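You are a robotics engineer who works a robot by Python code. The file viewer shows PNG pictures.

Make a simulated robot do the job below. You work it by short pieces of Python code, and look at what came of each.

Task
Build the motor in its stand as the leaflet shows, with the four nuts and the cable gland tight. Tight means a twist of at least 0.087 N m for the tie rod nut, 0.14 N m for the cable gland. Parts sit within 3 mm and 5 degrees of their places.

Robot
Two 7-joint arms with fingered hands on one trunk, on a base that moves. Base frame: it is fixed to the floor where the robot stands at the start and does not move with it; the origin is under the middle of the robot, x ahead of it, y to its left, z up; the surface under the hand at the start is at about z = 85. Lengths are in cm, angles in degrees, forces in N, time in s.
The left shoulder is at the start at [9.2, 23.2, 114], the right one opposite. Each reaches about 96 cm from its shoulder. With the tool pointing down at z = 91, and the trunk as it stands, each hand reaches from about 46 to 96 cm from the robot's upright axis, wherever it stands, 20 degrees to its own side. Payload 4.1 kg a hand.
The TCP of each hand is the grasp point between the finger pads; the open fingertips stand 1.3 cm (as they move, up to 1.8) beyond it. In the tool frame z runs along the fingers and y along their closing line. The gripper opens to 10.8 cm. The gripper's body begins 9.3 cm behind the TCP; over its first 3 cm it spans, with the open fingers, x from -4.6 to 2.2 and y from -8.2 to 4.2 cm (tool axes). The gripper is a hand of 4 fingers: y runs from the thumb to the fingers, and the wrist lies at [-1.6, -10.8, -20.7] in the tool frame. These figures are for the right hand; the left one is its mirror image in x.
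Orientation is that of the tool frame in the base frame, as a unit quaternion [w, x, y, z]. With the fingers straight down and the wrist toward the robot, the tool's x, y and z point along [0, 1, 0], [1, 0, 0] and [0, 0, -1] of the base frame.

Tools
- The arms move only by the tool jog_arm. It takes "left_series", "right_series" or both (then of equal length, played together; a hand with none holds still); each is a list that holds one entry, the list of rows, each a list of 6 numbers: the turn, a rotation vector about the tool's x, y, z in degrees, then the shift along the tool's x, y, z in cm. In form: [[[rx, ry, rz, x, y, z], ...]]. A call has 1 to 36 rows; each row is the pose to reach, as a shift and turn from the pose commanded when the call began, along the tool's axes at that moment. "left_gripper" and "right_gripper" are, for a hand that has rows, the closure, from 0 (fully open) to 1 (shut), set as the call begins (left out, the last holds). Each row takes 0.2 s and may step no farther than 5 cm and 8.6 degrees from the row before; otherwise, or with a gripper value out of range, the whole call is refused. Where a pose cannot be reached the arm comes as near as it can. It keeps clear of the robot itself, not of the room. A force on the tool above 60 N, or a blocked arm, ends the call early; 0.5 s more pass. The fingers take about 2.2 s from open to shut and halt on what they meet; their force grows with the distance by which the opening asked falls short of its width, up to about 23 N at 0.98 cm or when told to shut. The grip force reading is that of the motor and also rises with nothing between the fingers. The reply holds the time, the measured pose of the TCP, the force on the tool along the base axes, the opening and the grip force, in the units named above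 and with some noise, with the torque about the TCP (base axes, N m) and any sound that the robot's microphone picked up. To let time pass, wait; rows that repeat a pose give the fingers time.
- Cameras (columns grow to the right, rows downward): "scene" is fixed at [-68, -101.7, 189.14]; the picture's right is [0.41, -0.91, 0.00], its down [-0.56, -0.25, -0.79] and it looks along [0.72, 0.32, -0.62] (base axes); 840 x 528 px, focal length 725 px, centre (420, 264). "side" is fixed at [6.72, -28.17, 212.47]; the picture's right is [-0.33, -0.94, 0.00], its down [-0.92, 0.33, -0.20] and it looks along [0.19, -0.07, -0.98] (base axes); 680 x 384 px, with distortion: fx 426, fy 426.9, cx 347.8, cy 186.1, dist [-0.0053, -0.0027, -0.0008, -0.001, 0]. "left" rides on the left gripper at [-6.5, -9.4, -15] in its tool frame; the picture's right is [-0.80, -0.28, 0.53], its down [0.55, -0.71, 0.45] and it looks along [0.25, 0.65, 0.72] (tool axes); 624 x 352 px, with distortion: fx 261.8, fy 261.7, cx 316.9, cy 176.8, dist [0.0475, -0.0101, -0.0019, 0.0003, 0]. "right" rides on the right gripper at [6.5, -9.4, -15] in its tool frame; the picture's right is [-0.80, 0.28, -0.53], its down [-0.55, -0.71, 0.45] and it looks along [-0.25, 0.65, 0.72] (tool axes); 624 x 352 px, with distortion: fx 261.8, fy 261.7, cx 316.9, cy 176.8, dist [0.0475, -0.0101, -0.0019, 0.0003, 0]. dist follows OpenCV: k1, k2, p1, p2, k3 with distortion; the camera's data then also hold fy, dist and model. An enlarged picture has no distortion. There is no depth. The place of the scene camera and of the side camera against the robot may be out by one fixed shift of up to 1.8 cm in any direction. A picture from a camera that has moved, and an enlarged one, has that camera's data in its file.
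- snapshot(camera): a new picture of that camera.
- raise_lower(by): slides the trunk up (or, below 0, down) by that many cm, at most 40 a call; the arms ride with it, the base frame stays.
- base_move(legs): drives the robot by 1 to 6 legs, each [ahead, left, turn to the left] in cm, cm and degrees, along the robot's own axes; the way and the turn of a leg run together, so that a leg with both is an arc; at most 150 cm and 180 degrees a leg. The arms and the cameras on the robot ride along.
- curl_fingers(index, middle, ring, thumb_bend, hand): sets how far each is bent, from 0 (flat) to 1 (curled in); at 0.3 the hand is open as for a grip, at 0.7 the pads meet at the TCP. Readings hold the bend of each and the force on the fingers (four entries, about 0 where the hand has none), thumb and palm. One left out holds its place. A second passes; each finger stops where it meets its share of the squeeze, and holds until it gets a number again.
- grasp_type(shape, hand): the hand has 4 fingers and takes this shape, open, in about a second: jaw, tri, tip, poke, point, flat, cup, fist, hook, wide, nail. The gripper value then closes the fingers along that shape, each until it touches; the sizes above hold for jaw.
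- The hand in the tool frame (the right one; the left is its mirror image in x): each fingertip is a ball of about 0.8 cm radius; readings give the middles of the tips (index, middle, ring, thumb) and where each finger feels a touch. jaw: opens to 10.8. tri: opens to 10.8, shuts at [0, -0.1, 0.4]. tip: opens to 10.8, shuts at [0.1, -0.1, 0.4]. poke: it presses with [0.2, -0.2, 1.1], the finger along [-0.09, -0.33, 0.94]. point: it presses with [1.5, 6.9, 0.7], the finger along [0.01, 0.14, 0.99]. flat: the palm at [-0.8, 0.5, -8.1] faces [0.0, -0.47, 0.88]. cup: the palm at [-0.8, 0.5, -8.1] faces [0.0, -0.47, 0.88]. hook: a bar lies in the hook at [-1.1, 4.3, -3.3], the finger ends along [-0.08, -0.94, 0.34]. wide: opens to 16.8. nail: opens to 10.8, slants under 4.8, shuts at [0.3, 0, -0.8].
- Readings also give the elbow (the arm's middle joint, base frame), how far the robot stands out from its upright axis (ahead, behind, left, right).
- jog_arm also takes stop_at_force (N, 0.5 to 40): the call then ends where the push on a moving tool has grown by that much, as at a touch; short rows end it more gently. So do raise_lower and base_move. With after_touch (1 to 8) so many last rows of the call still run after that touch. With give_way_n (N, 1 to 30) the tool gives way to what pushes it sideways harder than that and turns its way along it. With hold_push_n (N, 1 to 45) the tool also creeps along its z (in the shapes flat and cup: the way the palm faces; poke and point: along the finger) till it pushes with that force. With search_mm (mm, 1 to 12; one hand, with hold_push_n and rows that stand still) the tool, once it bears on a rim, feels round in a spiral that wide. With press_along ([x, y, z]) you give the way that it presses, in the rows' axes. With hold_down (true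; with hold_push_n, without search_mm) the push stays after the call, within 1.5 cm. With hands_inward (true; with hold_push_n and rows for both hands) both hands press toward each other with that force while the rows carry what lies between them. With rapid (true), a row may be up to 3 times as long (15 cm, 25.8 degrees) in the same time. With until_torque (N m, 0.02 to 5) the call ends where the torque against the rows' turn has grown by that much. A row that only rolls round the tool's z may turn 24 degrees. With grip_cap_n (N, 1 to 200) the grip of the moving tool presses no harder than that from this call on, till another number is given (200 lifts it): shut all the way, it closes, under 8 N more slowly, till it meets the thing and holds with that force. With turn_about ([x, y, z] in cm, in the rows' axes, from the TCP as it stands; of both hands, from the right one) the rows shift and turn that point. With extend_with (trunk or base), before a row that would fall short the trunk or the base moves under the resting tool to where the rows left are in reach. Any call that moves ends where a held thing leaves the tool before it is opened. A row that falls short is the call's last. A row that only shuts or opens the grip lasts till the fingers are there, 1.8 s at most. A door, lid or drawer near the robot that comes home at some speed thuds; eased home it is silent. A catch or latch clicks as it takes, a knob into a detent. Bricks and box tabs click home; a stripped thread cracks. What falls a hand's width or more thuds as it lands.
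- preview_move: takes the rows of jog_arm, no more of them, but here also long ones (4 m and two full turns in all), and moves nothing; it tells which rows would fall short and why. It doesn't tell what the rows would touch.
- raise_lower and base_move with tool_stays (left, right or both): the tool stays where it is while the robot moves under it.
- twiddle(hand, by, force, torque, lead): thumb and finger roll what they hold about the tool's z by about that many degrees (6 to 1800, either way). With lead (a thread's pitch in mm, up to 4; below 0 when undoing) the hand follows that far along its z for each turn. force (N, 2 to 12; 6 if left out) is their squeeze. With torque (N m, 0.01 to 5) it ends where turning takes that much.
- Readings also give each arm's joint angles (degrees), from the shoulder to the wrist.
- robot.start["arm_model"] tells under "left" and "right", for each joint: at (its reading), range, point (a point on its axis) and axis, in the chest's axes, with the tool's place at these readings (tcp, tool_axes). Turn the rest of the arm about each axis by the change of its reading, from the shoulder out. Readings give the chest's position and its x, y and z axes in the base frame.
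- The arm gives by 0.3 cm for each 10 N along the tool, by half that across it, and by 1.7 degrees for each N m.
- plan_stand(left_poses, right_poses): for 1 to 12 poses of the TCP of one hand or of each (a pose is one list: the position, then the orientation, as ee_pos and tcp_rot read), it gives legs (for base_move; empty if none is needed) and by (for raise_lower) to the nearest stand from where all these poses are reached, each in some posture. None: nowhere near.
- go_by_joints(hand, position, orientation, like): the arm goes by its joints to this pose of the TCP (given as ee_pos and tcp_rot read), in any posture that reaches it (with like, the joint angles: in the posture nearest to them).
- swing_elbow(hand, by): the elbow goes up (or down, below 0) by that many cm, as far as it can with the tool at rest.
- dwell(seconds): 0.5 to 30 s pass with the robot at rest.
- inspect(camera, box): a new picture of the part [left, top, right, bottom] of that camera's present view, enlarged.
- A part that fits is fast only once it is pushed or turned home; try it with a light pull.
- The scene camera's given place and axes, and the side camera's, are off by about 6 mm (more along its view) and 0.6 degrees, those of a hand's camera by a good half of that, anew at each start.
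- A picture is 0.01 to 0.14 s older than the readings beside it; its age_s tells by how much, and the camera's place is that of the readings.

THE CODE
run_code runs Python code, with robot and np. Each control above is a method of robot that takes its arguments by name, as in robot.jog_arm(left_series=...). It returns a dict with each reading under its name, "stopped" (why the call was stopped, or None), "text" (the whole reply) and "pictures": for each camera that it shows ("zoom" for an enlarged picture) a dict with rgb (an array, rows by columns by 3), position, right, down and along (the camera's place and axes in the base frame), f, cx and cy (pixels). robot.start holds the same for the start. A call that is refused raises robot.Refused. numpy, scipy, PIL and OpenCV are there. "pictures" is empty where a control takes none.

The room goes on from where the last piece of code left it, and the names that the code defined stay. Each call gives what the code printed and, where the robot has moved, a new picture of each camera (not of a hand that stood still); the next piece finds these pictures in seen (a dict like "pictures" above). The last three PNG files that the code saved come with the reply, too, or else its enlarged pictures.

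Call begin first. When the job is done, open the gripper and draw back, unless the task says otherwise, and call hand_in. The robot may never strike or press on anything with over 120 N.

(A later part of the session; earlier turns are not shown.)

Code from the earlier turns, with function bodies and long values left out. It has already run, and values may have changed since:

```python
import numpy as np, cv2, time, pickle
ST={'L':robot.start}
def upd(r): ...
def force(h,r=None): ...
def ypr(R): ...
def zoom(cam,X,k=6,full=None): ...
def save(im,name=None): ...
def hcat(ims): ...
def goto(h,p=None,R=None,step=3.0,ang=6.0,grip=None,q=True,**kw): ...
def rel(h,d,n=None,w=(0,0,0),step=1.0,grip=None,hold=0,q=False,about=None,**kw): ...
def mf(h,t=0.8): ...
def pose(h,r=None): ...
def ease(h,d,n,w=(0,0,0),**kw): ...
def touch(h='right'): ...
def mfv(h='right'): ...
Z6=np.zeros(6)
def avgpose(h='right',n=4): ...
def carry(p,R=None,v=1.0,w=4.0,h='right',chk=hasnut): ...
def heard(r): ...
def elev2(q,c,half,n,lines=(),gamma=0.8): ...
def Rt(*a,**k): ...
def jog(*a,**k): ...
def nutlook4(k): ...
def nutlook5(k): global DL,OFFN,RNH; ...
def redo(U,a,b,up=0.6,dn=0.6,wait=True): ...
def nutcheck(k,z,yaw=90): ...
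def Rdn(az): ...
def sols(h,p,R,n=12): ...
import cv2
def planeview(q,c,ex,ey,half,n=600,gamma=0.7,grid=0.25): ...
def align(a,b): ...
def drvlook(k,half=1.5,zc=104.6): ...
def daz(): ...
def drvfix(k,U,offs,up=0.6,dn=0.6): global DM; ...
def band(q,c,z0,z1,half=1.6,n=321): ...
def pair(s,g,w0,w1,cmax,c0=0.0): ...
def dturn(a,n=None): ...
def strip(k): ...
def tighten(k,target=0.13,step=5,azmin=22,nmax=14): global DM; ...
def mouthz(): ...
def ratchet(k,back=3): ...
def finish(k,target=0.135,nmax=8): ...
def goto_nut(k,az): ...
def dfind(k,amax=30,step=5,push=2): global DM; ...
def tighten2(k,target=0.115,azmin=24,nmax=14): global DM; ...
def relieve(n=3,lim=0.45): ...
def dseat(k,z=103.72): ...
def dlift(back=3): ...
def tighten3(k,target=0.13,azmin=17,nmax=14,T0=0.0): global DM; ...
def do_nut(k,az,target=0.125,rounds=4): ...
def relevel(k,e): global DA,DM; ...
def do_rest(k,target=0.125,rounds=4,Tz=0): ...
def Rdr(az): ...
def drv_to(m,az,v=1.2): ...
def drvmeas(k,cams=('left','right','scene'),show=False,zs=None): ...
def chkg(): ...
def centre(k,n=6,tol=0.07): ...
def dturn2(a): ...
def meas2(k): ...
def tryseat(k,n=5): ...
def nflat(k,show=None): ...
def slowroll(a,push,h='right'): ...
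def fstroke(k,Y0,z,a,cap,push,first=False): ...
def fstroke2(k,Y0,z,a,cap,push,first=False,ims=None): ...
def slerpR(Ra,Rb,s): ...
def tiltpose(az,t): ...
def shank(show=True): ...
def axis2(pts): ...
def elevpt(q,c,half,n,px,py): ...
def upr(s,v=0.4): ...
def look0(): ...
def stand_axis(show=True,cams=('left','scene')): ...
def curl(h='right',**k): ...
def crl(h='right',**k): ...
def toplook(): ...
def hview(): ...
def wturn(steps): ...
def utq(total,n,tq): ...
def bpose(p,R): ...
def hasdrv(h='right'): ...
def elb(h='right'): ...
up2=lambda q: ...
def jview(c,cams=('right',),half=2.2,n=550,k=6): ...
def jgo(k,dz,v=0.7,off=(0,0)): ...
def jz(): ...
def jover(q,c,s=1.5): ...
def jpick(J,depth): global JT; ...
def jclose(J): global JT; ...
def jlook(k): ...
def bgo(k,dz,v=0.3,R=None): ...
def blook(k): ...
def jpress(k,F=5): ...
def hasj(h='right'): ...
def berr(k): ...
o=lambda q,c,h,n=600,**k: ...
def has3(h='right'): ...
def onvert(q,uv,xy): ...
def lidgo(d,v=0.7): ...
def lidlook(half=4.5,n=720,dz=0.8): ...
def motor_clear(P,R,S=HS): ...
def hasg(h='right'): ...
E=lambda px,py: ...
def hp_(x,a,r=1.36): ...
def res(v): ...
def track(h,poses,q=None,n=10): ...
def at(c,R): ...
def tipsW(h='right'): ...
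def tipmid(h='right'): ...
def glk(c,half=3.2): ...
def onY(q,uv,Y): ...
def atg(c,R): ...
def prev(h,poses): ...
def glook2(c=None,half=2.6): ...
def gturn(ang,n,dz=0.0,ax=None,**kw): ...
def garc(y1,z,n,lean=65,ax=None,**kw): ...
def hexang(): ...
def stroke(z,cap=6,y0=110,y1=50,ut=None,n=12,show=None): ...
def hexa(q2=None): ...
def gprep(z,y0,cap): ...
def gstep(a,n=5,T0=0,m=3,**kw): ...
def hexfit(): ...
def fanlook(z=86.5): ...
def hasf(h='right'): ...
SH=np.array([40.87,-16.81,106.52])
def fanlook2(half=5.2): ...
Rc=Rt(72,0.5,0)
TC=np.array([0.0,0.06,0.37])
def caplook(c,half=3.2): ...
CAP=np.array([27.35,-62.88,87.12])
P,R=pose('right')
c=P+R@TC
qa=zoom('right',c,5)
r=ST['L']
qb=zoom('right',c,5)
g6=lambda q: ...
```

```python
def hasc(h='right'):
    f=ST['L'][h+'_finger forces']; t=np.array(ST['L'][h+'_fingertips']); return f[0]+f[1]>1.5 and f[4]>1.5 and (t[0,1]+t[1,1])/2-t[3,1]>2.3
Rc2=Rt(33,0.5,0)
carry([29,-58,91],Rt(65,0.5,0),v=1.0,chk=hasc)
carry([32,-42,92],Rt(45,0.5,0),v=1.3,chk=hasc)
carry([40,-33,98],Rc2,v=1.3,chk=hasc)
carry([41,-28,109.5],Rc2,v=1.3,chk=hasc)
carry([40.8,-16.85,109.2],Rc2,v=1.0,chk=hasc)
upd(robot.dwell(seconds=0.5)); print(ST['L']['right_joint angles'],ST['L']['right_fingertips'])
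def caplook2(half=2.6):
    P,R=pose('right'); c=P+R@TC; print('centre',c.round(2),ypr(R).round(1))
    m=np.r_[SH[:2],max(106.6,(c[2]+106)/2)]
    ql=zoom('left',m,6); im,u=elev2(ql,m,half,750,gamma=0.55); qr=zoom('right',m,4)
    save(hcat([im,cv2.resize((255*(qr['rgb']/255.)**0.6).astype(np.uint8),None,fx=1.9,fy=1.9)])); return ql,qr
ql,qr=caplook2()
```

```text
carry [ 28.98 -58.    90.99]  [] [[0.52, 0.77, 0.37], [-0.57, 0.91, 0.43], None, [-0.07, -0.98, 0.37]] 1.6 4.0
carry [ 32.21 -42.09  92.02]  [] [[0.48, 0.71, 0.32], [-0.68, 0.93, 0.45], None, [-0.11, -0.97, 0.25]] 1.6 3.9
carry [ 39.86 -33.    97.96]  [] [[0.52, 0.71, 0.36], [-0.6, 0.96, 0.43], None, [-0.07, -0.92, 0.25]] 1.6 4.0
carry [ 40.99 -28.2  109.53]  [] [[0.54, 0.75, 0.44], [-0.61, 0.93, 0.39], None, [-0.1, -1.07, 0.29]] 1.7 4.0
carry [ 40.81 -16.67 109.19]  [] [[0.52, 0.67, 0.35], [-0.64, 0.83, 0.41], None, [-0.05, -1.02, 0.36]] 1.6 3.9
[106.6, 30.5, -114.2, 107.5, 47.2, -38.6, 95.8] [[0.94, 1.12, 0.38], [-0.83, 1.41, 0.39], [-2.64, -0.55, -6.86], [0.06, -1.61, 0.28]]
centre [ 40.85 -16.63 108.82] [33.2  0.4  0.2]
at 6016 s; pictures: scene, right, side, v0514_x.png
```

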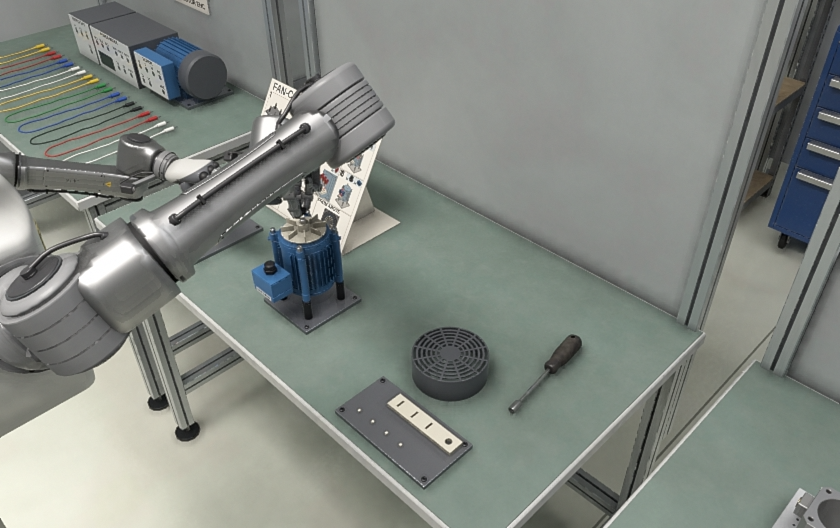

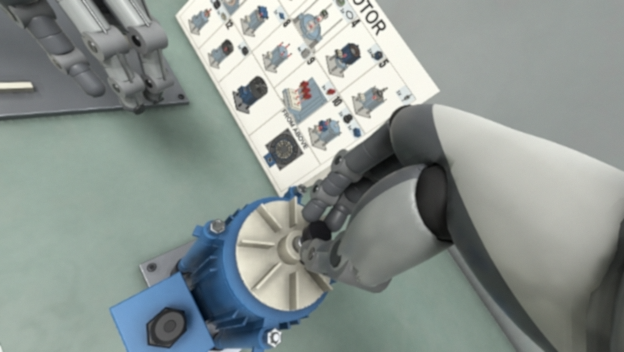

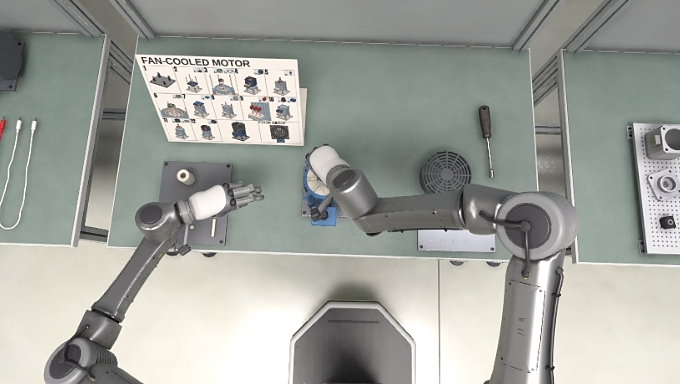

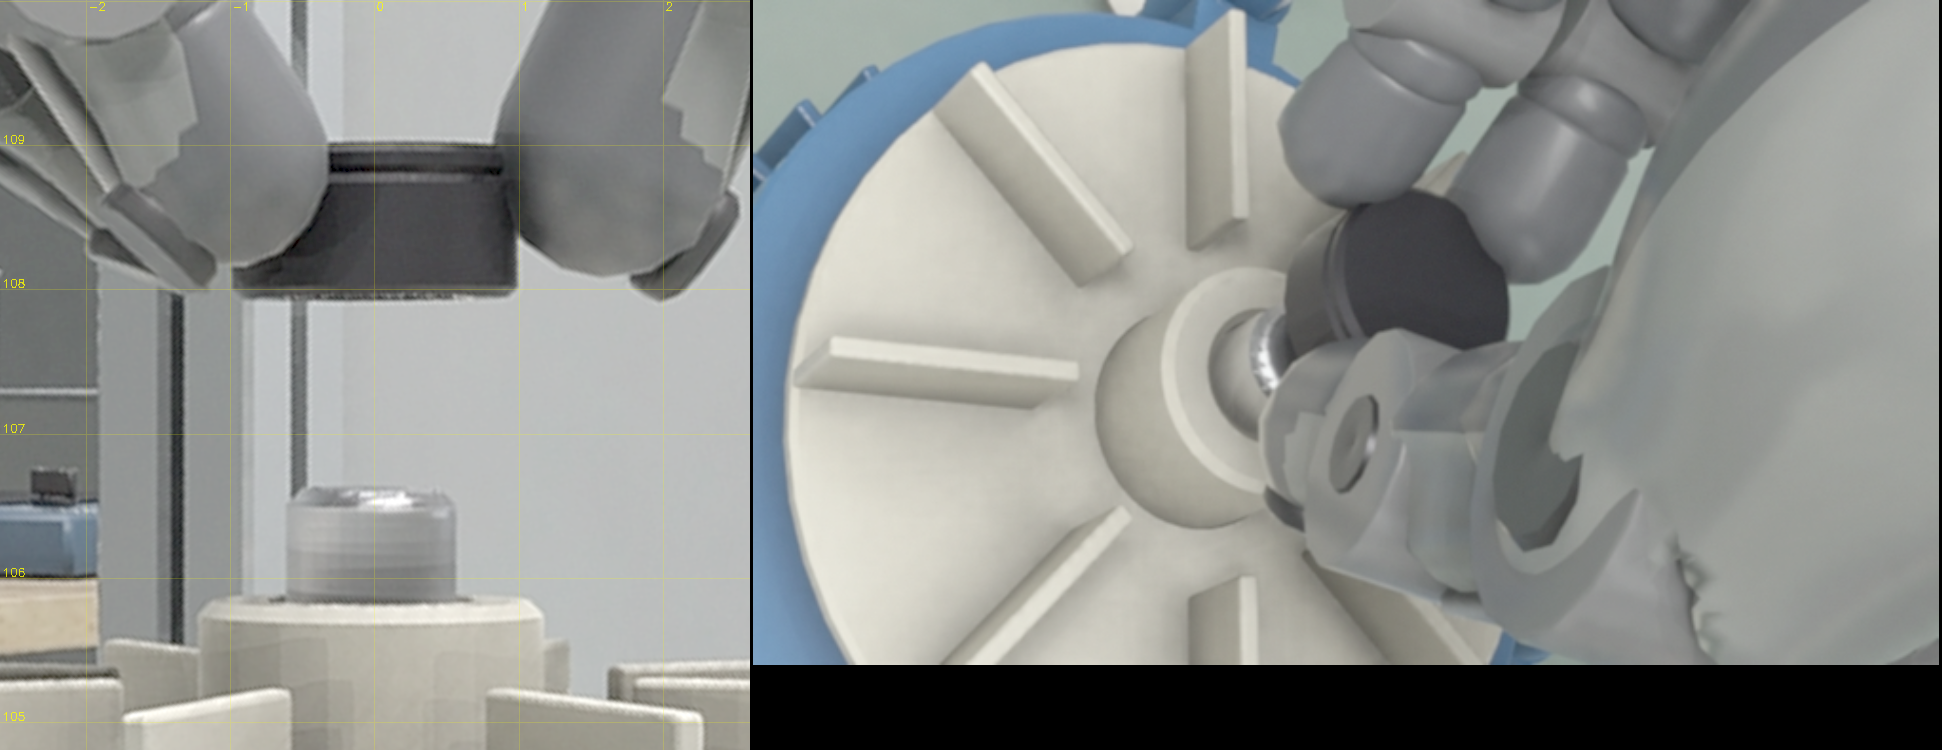

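```python
def circ_im(q,c,r,half=1.6,n=600):
    im=o(q,c,half,n,gamma=0.55).copy(); cv2.circle(im,(n//2,n//2),int(r*n/2/half),(0,255,0),1); return im
qr=zoom('right',SH+[0,0,1],5)
save(hcat([circ_im(qr,np.array([40.8,-16.8,108.97]),0.955),circ_im(qr,np.array([40.8,-16.8,107.92]),0.96),circ_im(qr,np.array([40.8,-16.8,105.68]),1.2)]))
print(qr['position'])
```

```text
[ 29.158 -16.115 124.043]
at 6016 s; pictures: v0515_x.png
```

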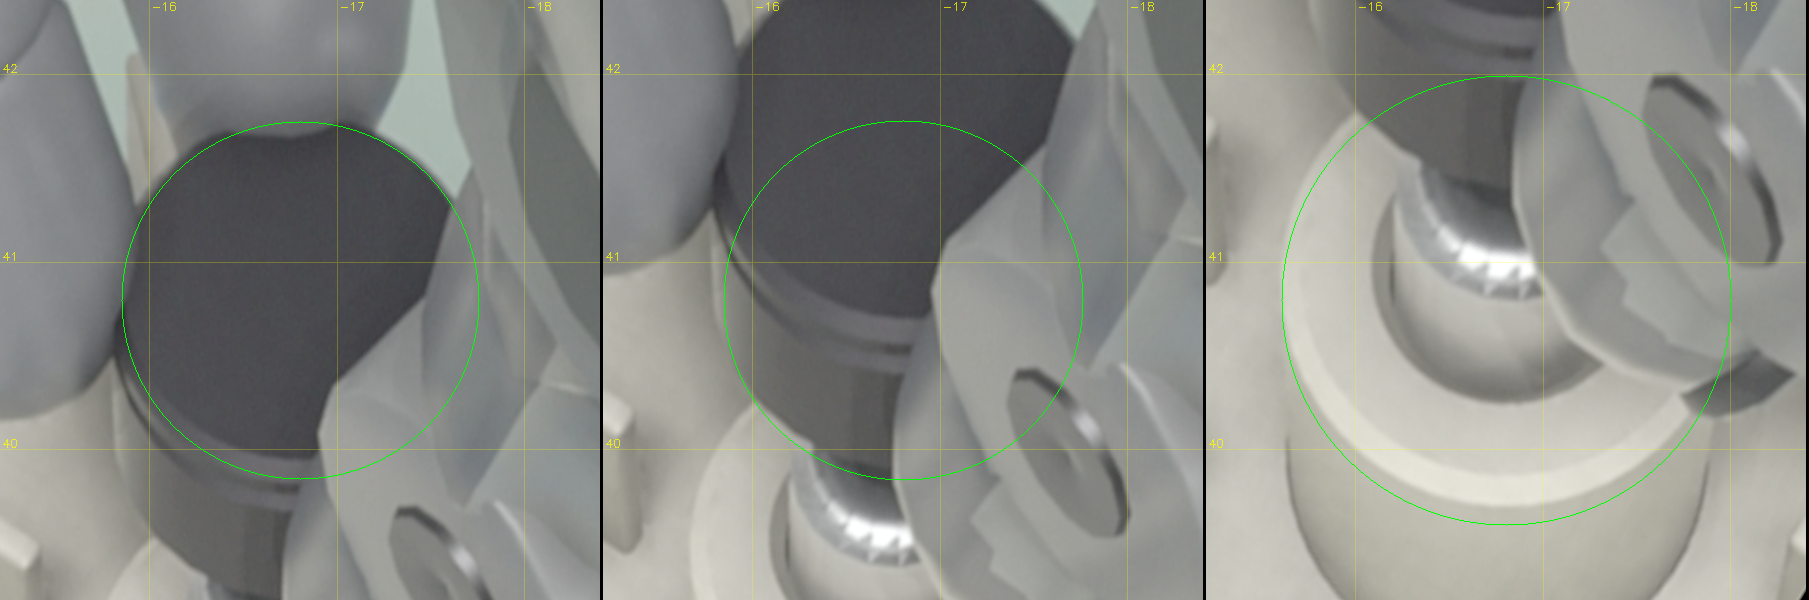

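```python
P0,R0c=avgpose('right',3); F0=mfv('right'); CB=R0c.T@(np.array([40.86,-16.77,107.92])-P0); print(CB)
ease('right',[0.02,-0.03,-1.15],8,ok=True)
P,R=avgpose('right',2); b=P+R@CB; print(b,mfv('right')-F0)
qr=zoom('right',SH,5); ql=zoom('left',SH,6)
save(hcat([elev2(ql,SH,2.0,600,gamma=0.55)[0],circ_im(qr,np.r_[40.88,-16.82,b[2]+1.05],0.955),circ_im(qr,np.array([40.88,-16.82,105.68]),1.2)]))
```

```text
[-0.108 -0.015  1.266]
[ 40.947 -16.745 106.703] [-0.047 -0.072 -0.74 ]
at 6020 s; pictures: scene, right, side, v0516_x.png
```

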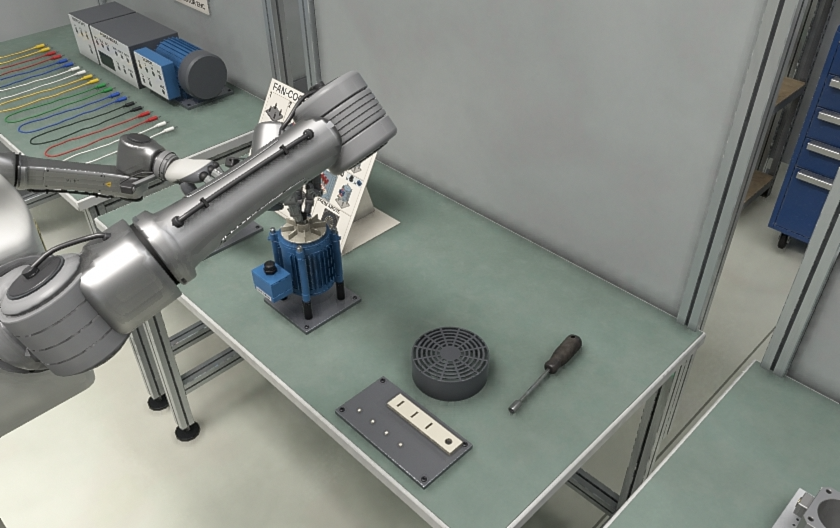

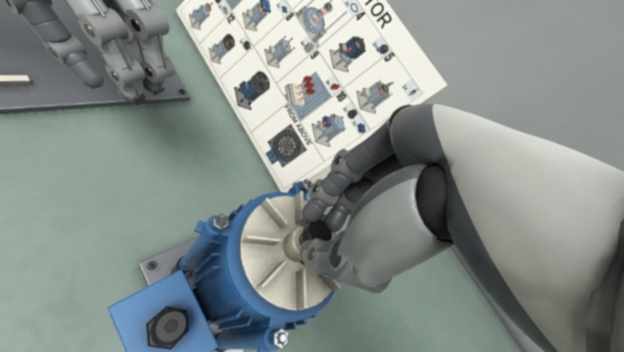

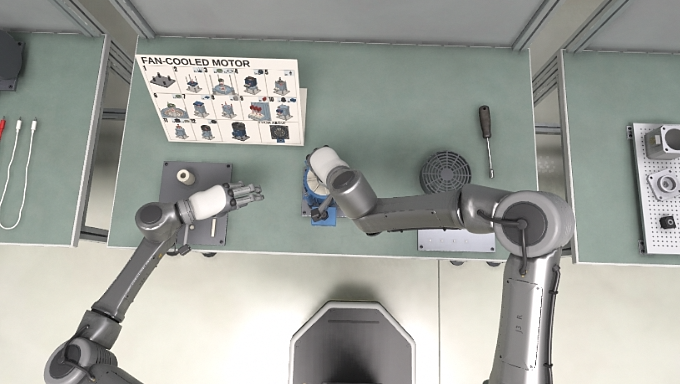

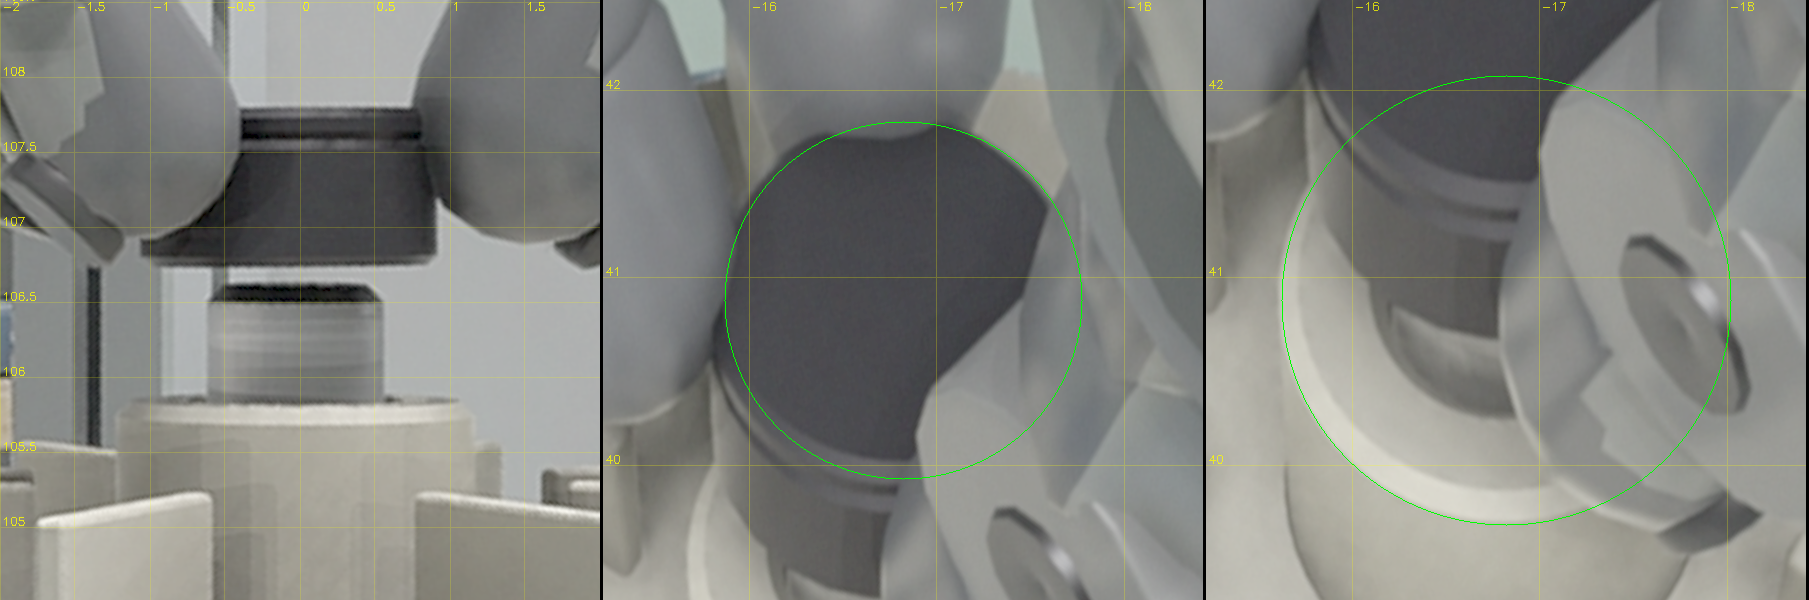

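```python
F0=mf('right',1.5)
for i in range(8):
    r=ease('right',[-0.02,-0.02,-0.15] if i==0 else [0,0,-0.14],3,ok=True); F=mf('right',0.6)-F0; P,R=pose('right'); print((P+R@CB).round(2),F.round(1),heard(r),r['right_finger forces'],touch('right')[3])
    if F[2]>1.5 or heard(r): break
ql,qr=caplook2()
```

```text
[ 40.97 -16.95 106.67] [-0.3 -0.   0.2] [] [1.5, 3.1, 0.0, 0.1, 4.0, 0.0] [-0.14, -0.99, 0.29]
[ 40.73 -16.79 106.56] [0.  0.3 0.1] [] [1.6, 3.2, 0.0, 0.0, 4.0, 0.1] [-0.01, -1.01, 0.24]
[ 40.8  -16.68 106.11] [-0.5 -0.2  0.1] [] [1.6, 3.2, 0.1, 0.1, 4.0, 0.0] [-0.1, -1.05, 0.37]
[ 40.86 -16.76 106.24] [-0.7  0.6 -0.1] [] [1.8, 2.9, 0.1, 0.1, 4.0, 0.0] [-0.07, -0.99, 0.3]
[ 40.86 -16.76 106.24] [-0.4  0.3 -0.2] [] [1.9, 2.8, 0.0, 0.1, 4.2, 0.1] [-0.01, -0.99, 0.36]
[ 40.91 -16.83 105.97] [0.  0.1 0.2] [] [1.8, 3.1, 0.0, 0.0, 4.1, 0.0] [0.01, -1.01, 0.25]
[ 40.97 -16.78 105.73] [-0.6 -0.   0.7] [] [1.5, 3.2, 0.0, 0.0, 4.2, 0.1] [-0.02, -1.03, 0.35]
[ 40.91 -16.76 105.82] [-0.3  0.1  3.3] [] [1.8, 3.4, 0.1, 0.0, 4.6, 0.0] [0.0, -0.98, 0.27]
centre [ 40.91 -16.64 106.72] [33.   0.5  0.3]
at 6033 s; pictures: scene, right, side, v0517_x.png
```

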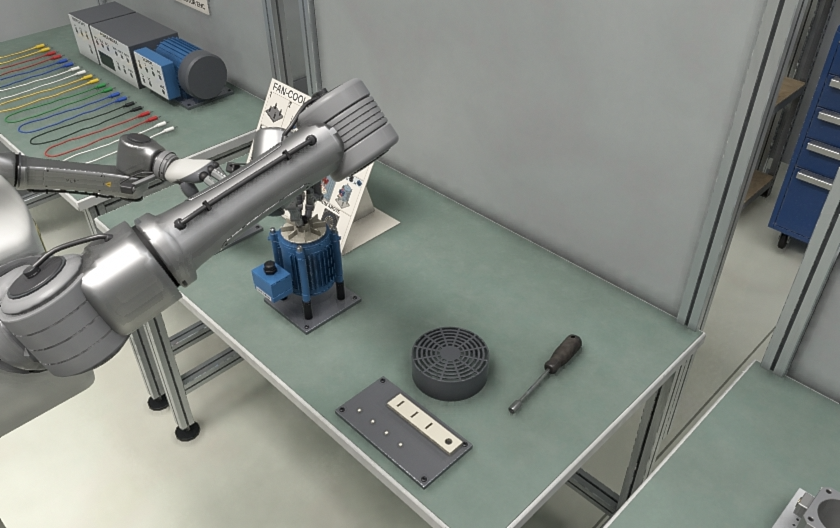

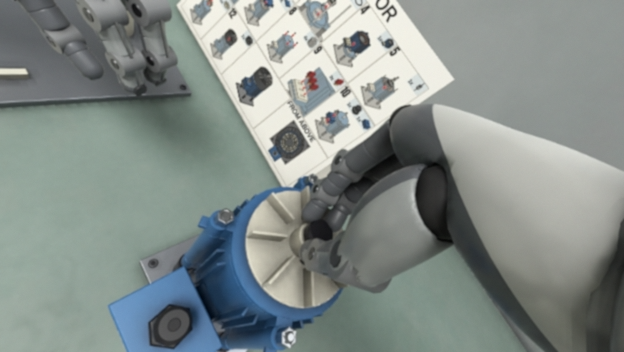

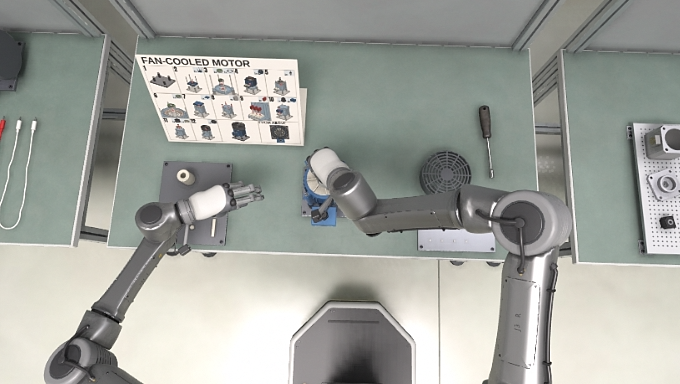

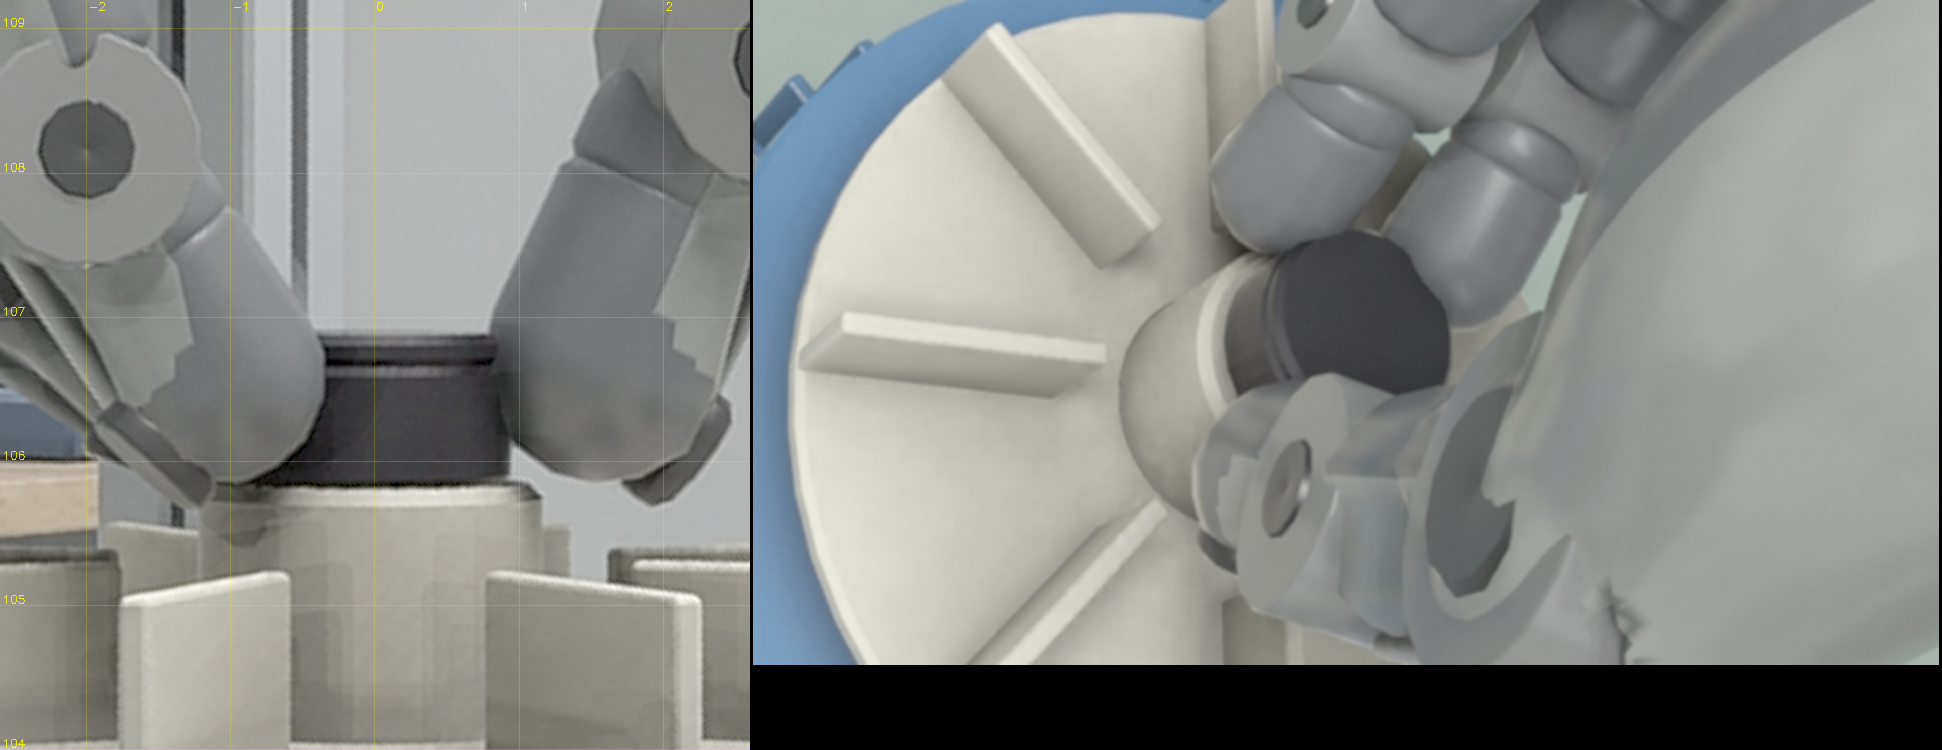

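```python
print(heard(ST['L']))
r=jog('right',[Z6]*4,grip=0.72,ok=True); print(heard(r),r['right_finger forces'])
r=ease('right',[0,0,3.5],6,ok=True); print(heard(r))
r=robot.grasp_type(shape='poke',hand='right'); upd(r); print(r['right_fingertips'])
PK=np.array([0.2,-0.2,1.1]); Rk=Rt(33,0,0)
t=np.array(r['right_fingertips'][0]); print(t)
goto('right',np.array([40.88,-16.82,108.3])-Rk@t,Rk,step=1.0)
upd(robot.dwell(seconds=0.5)); print(tipsW()[0])
ql,qr=caplook2()
```

```text
[]
['heard: snap'] [0.0, 0.0, 0.0, 0.0, 0.0, 0.0]
[]
[[0.12, 0.59, 0.5], [-1.03, -0.42, -4.47], [-2.72, -0.75, -5.31], [0.7, 0.1, -4.16]]
[0.12 0.59 0.5 ]
[ 40.242 -17.018 108.338]
centre [ 40.57 -17.16 108.3 ] [33.2 -0.1 -0.5]
at 6039 s; pictures: scene, right, side, v0518_x.png
```

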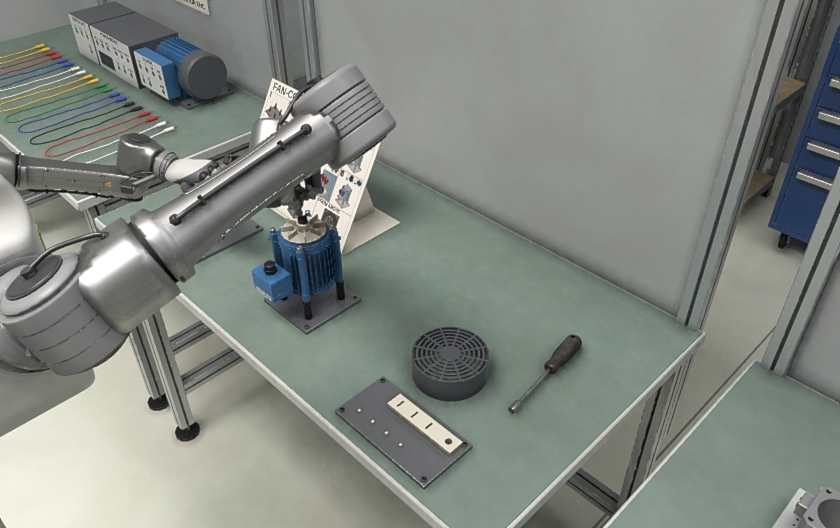

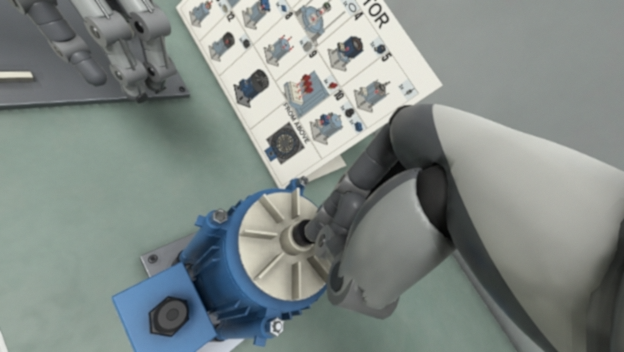

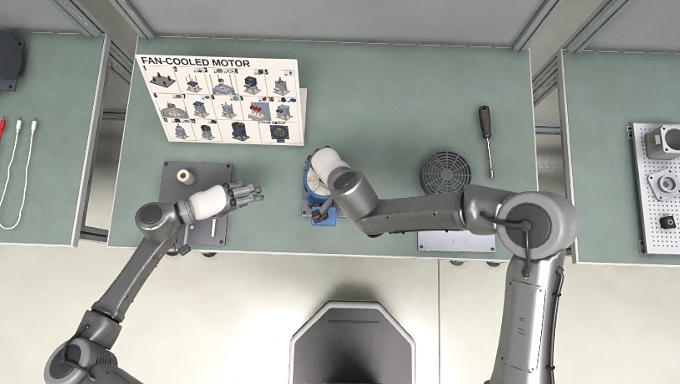

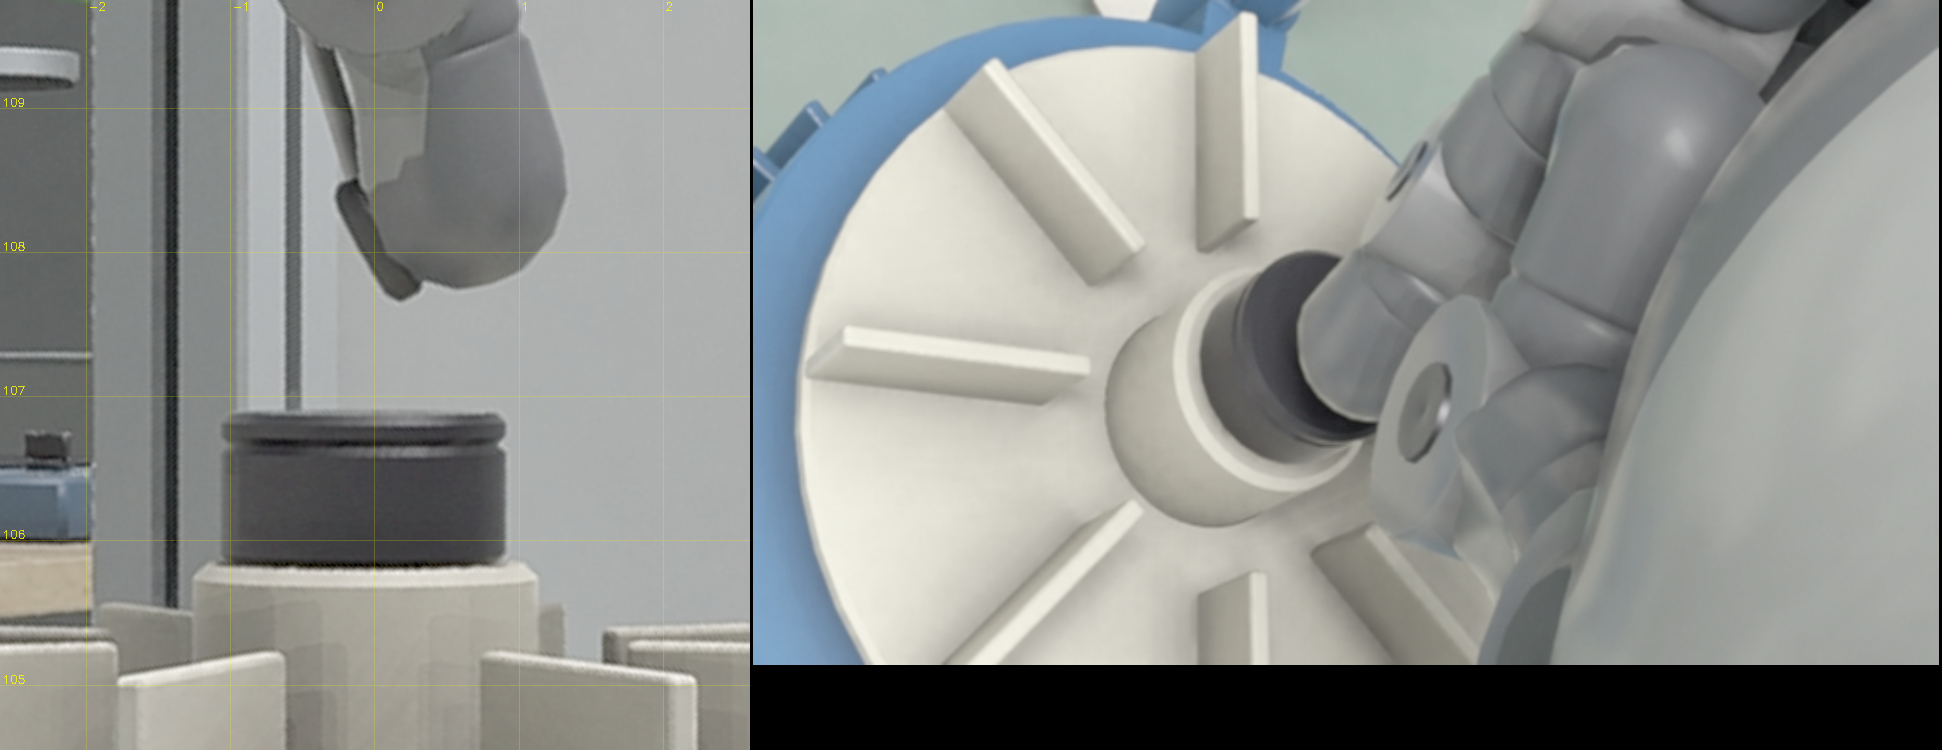

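```python
ease('right',[0.4,0.15,-0.3],3,ok=True)
r=rel('right',[0,0,-0.9],9,stop_at_force=5,ok=True); print(heard(r),tipsW()[0],mf('right'))
r=ease('right',[0,0,5],8,ok=True); print(heard(r))
ql=zoom('left',SH,4); im,u=elev2(ql,SH+[0,0,-2],8,900,gamma=0.7)
goto('right',[36,-35,116],Rt(33,0,0)); goto('right',[30,-62,112],Rt(20,0,0))
CV=np.array([46.5,-52.5,90.43])
qs=zoom('side',CV,6); qr=zoom('right',CV,2.2)
save(im); save(hcat([o(qs,CV,9,900,gamma=0.6),o(qr,CV,9,900,gamma=0.6)]))
```

```text
R p [ 40.91 -17.04 108.04] ypr [33.2  0.  -0.4] F [-0.3 -0.   2.1] T [0.01 0.01 0.02] w 0.0 g 0.1 stop: stopped in row 8 (right hand): the force on the tool changed by as much as was asked; the commanded pose now lies on the row's line, as far along as the tool got
    right_touch: [[0.54, 0.54, 1.21], -, -, -] | stopped in row 8 (right hand): the force on the tool changed by as much as was asked; the commanded pose now lies on the row's line, as far along as the tool got
[] [ 40.937 -16.873 107.609] [0.25  0.214 2.19 ]
[]
at 6050 s; pictures: scene, right, side, v0519_x.png, v0520_x.png
```

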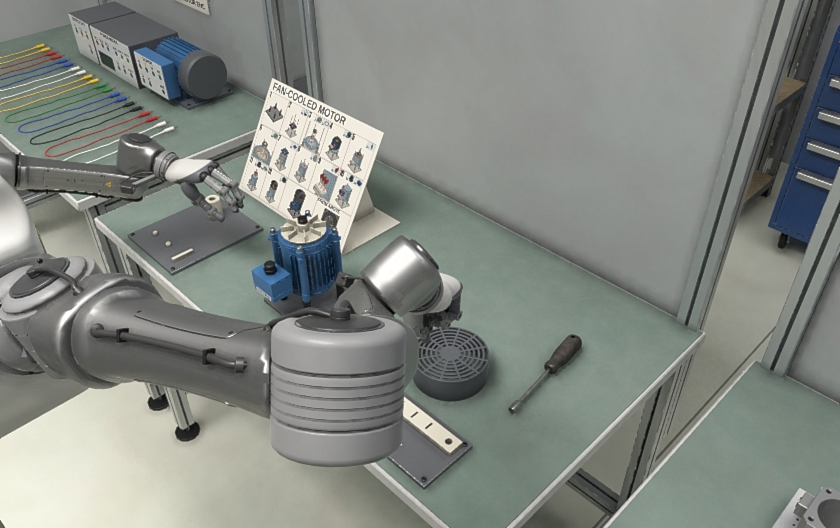

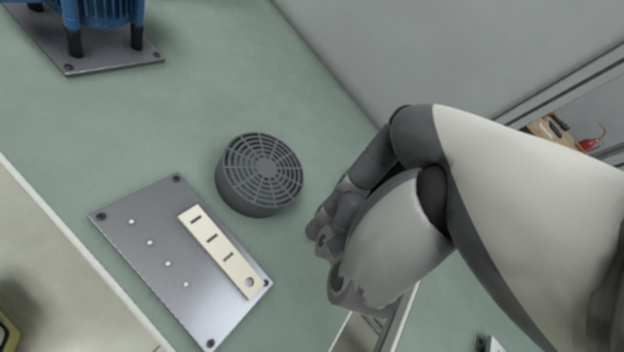

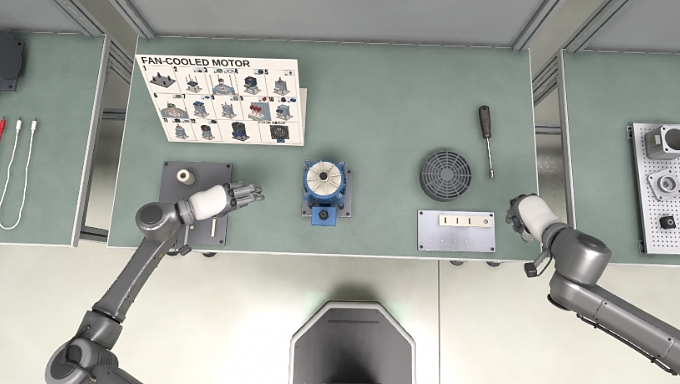

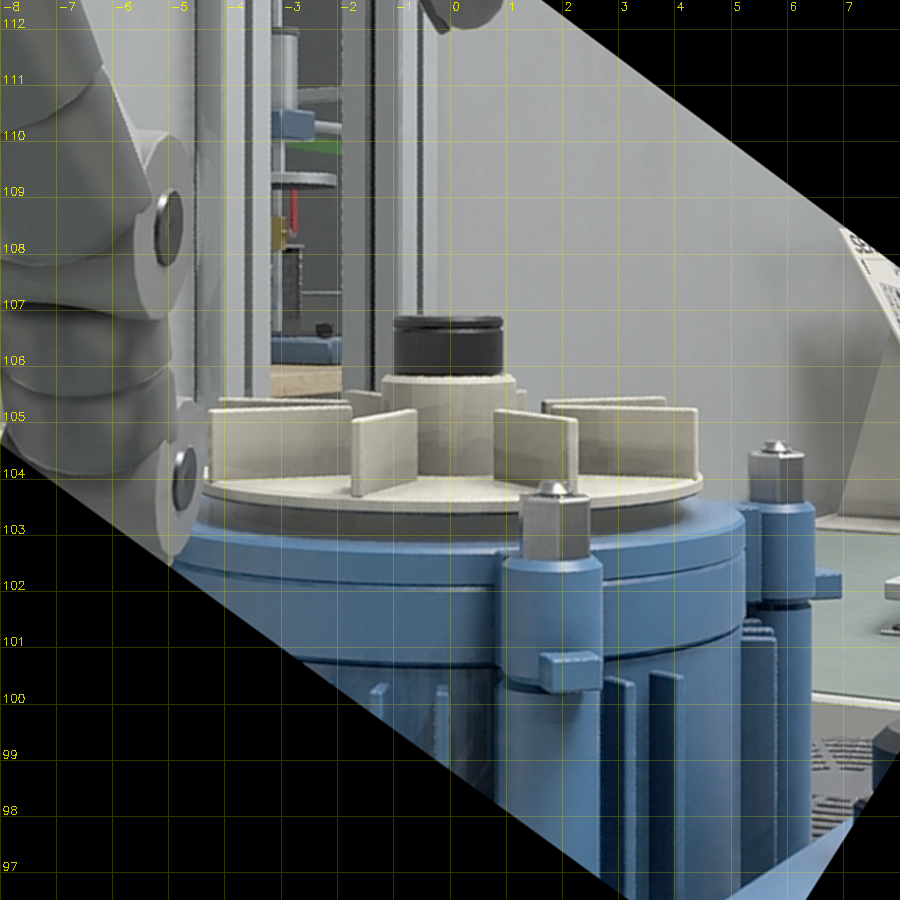

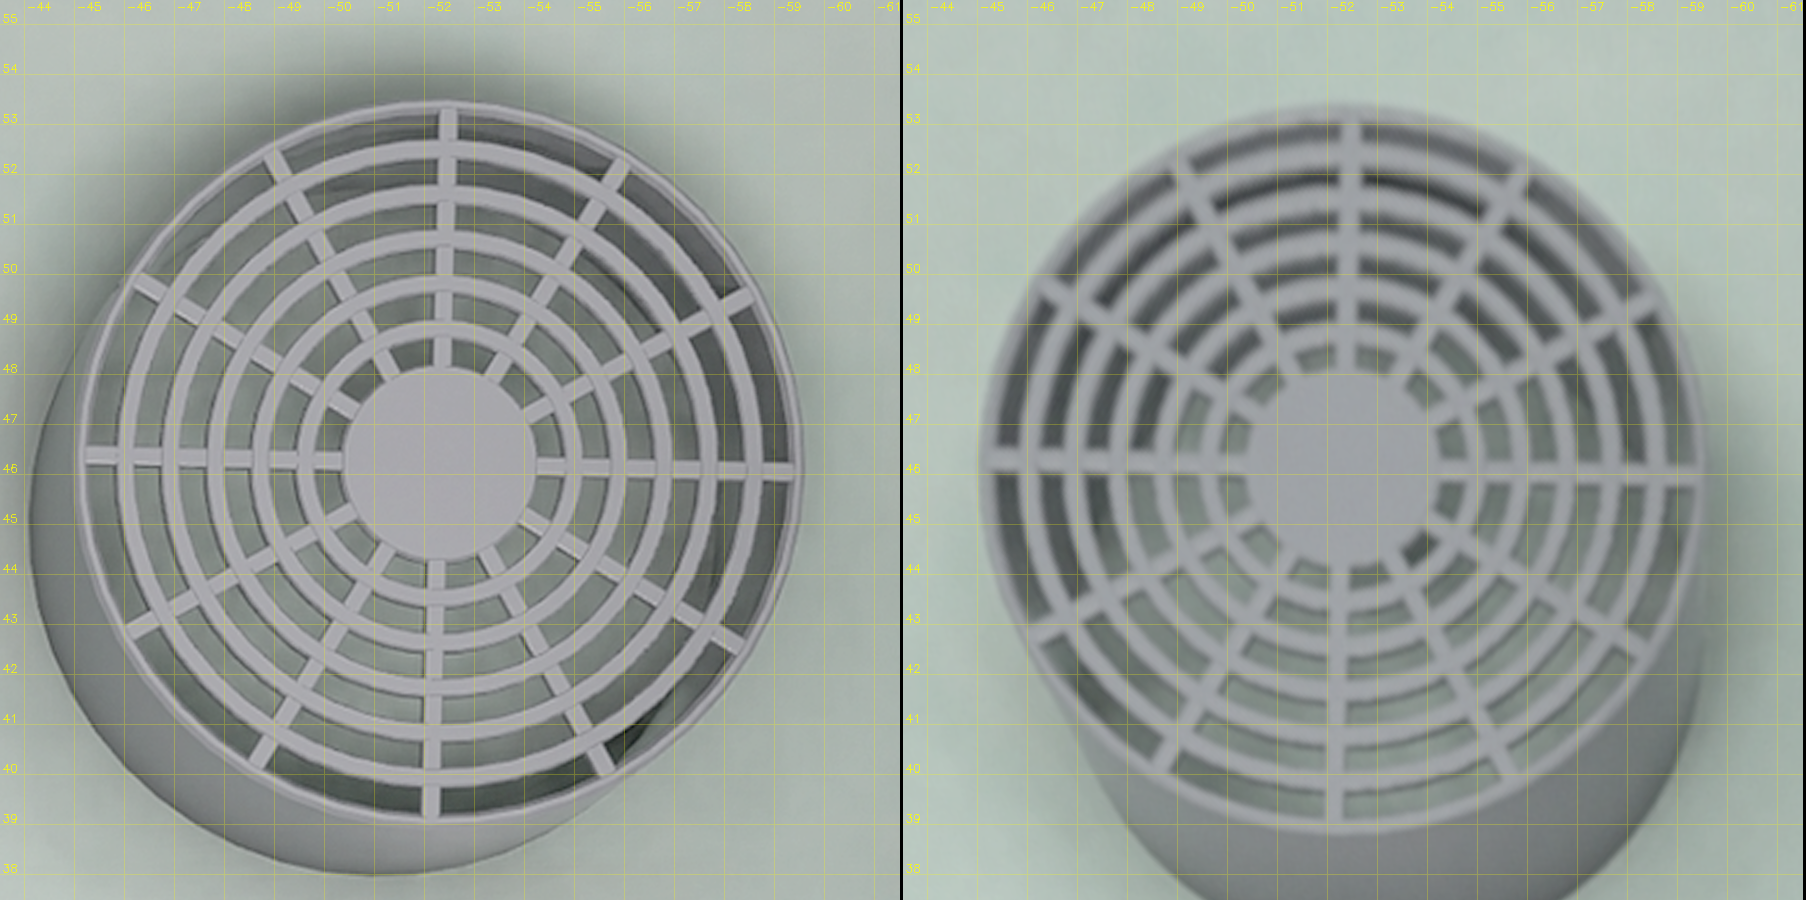

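```python
goto('right',[42,-33,113],Rt(25,0,0))
r=robot.grasp_type(shape='wide',hand='right'); upd(r); print(r['right_gripper_width'],r['right_fingertips'])
r=jog('right',[Z6]*5,grip=0.155,grip_cap_n=8,ok=True); upd(robot.dwell(seconds=0.5)); r=ST['L']; print(r['right_gripper_width'],r['right_fingertips'],r['right_bend'])
P,R=pose('right'); c=P+R@np.array([-0.8,0,-4.5])
ql=zoom('left',c,2.5); save(planeview(ql,P+R@np.array([-0.3,0,-4]),-R[:,1],-R[:,2],11,1000,grid=0.5))
```

```text
R p [ 42.18 -32.65 112.87] ypr [25.   0.1 -0.2] F [0.  0.4 0.6] T [ 0.   -0.01 -0.04] w 0.0 g 0.1 stop: None
    
15.02 [[0.56, 9.0, -1.73], [-1.04, 8.42, -1.55], [-2.78, 8.63, -1.89], [-0.93, -7.78, -0.61]]
14.23 [[0.83, 7.77, -0.65], [-1.07, 7.92, -0.59], [-2.71, 7.95, -1.04], [-1.0, -7.94, -0.63]] [0.22, 0.22, 0.2, 0.0]
at 6058 s; pictures: scene, right, side, v0521_x.png
```

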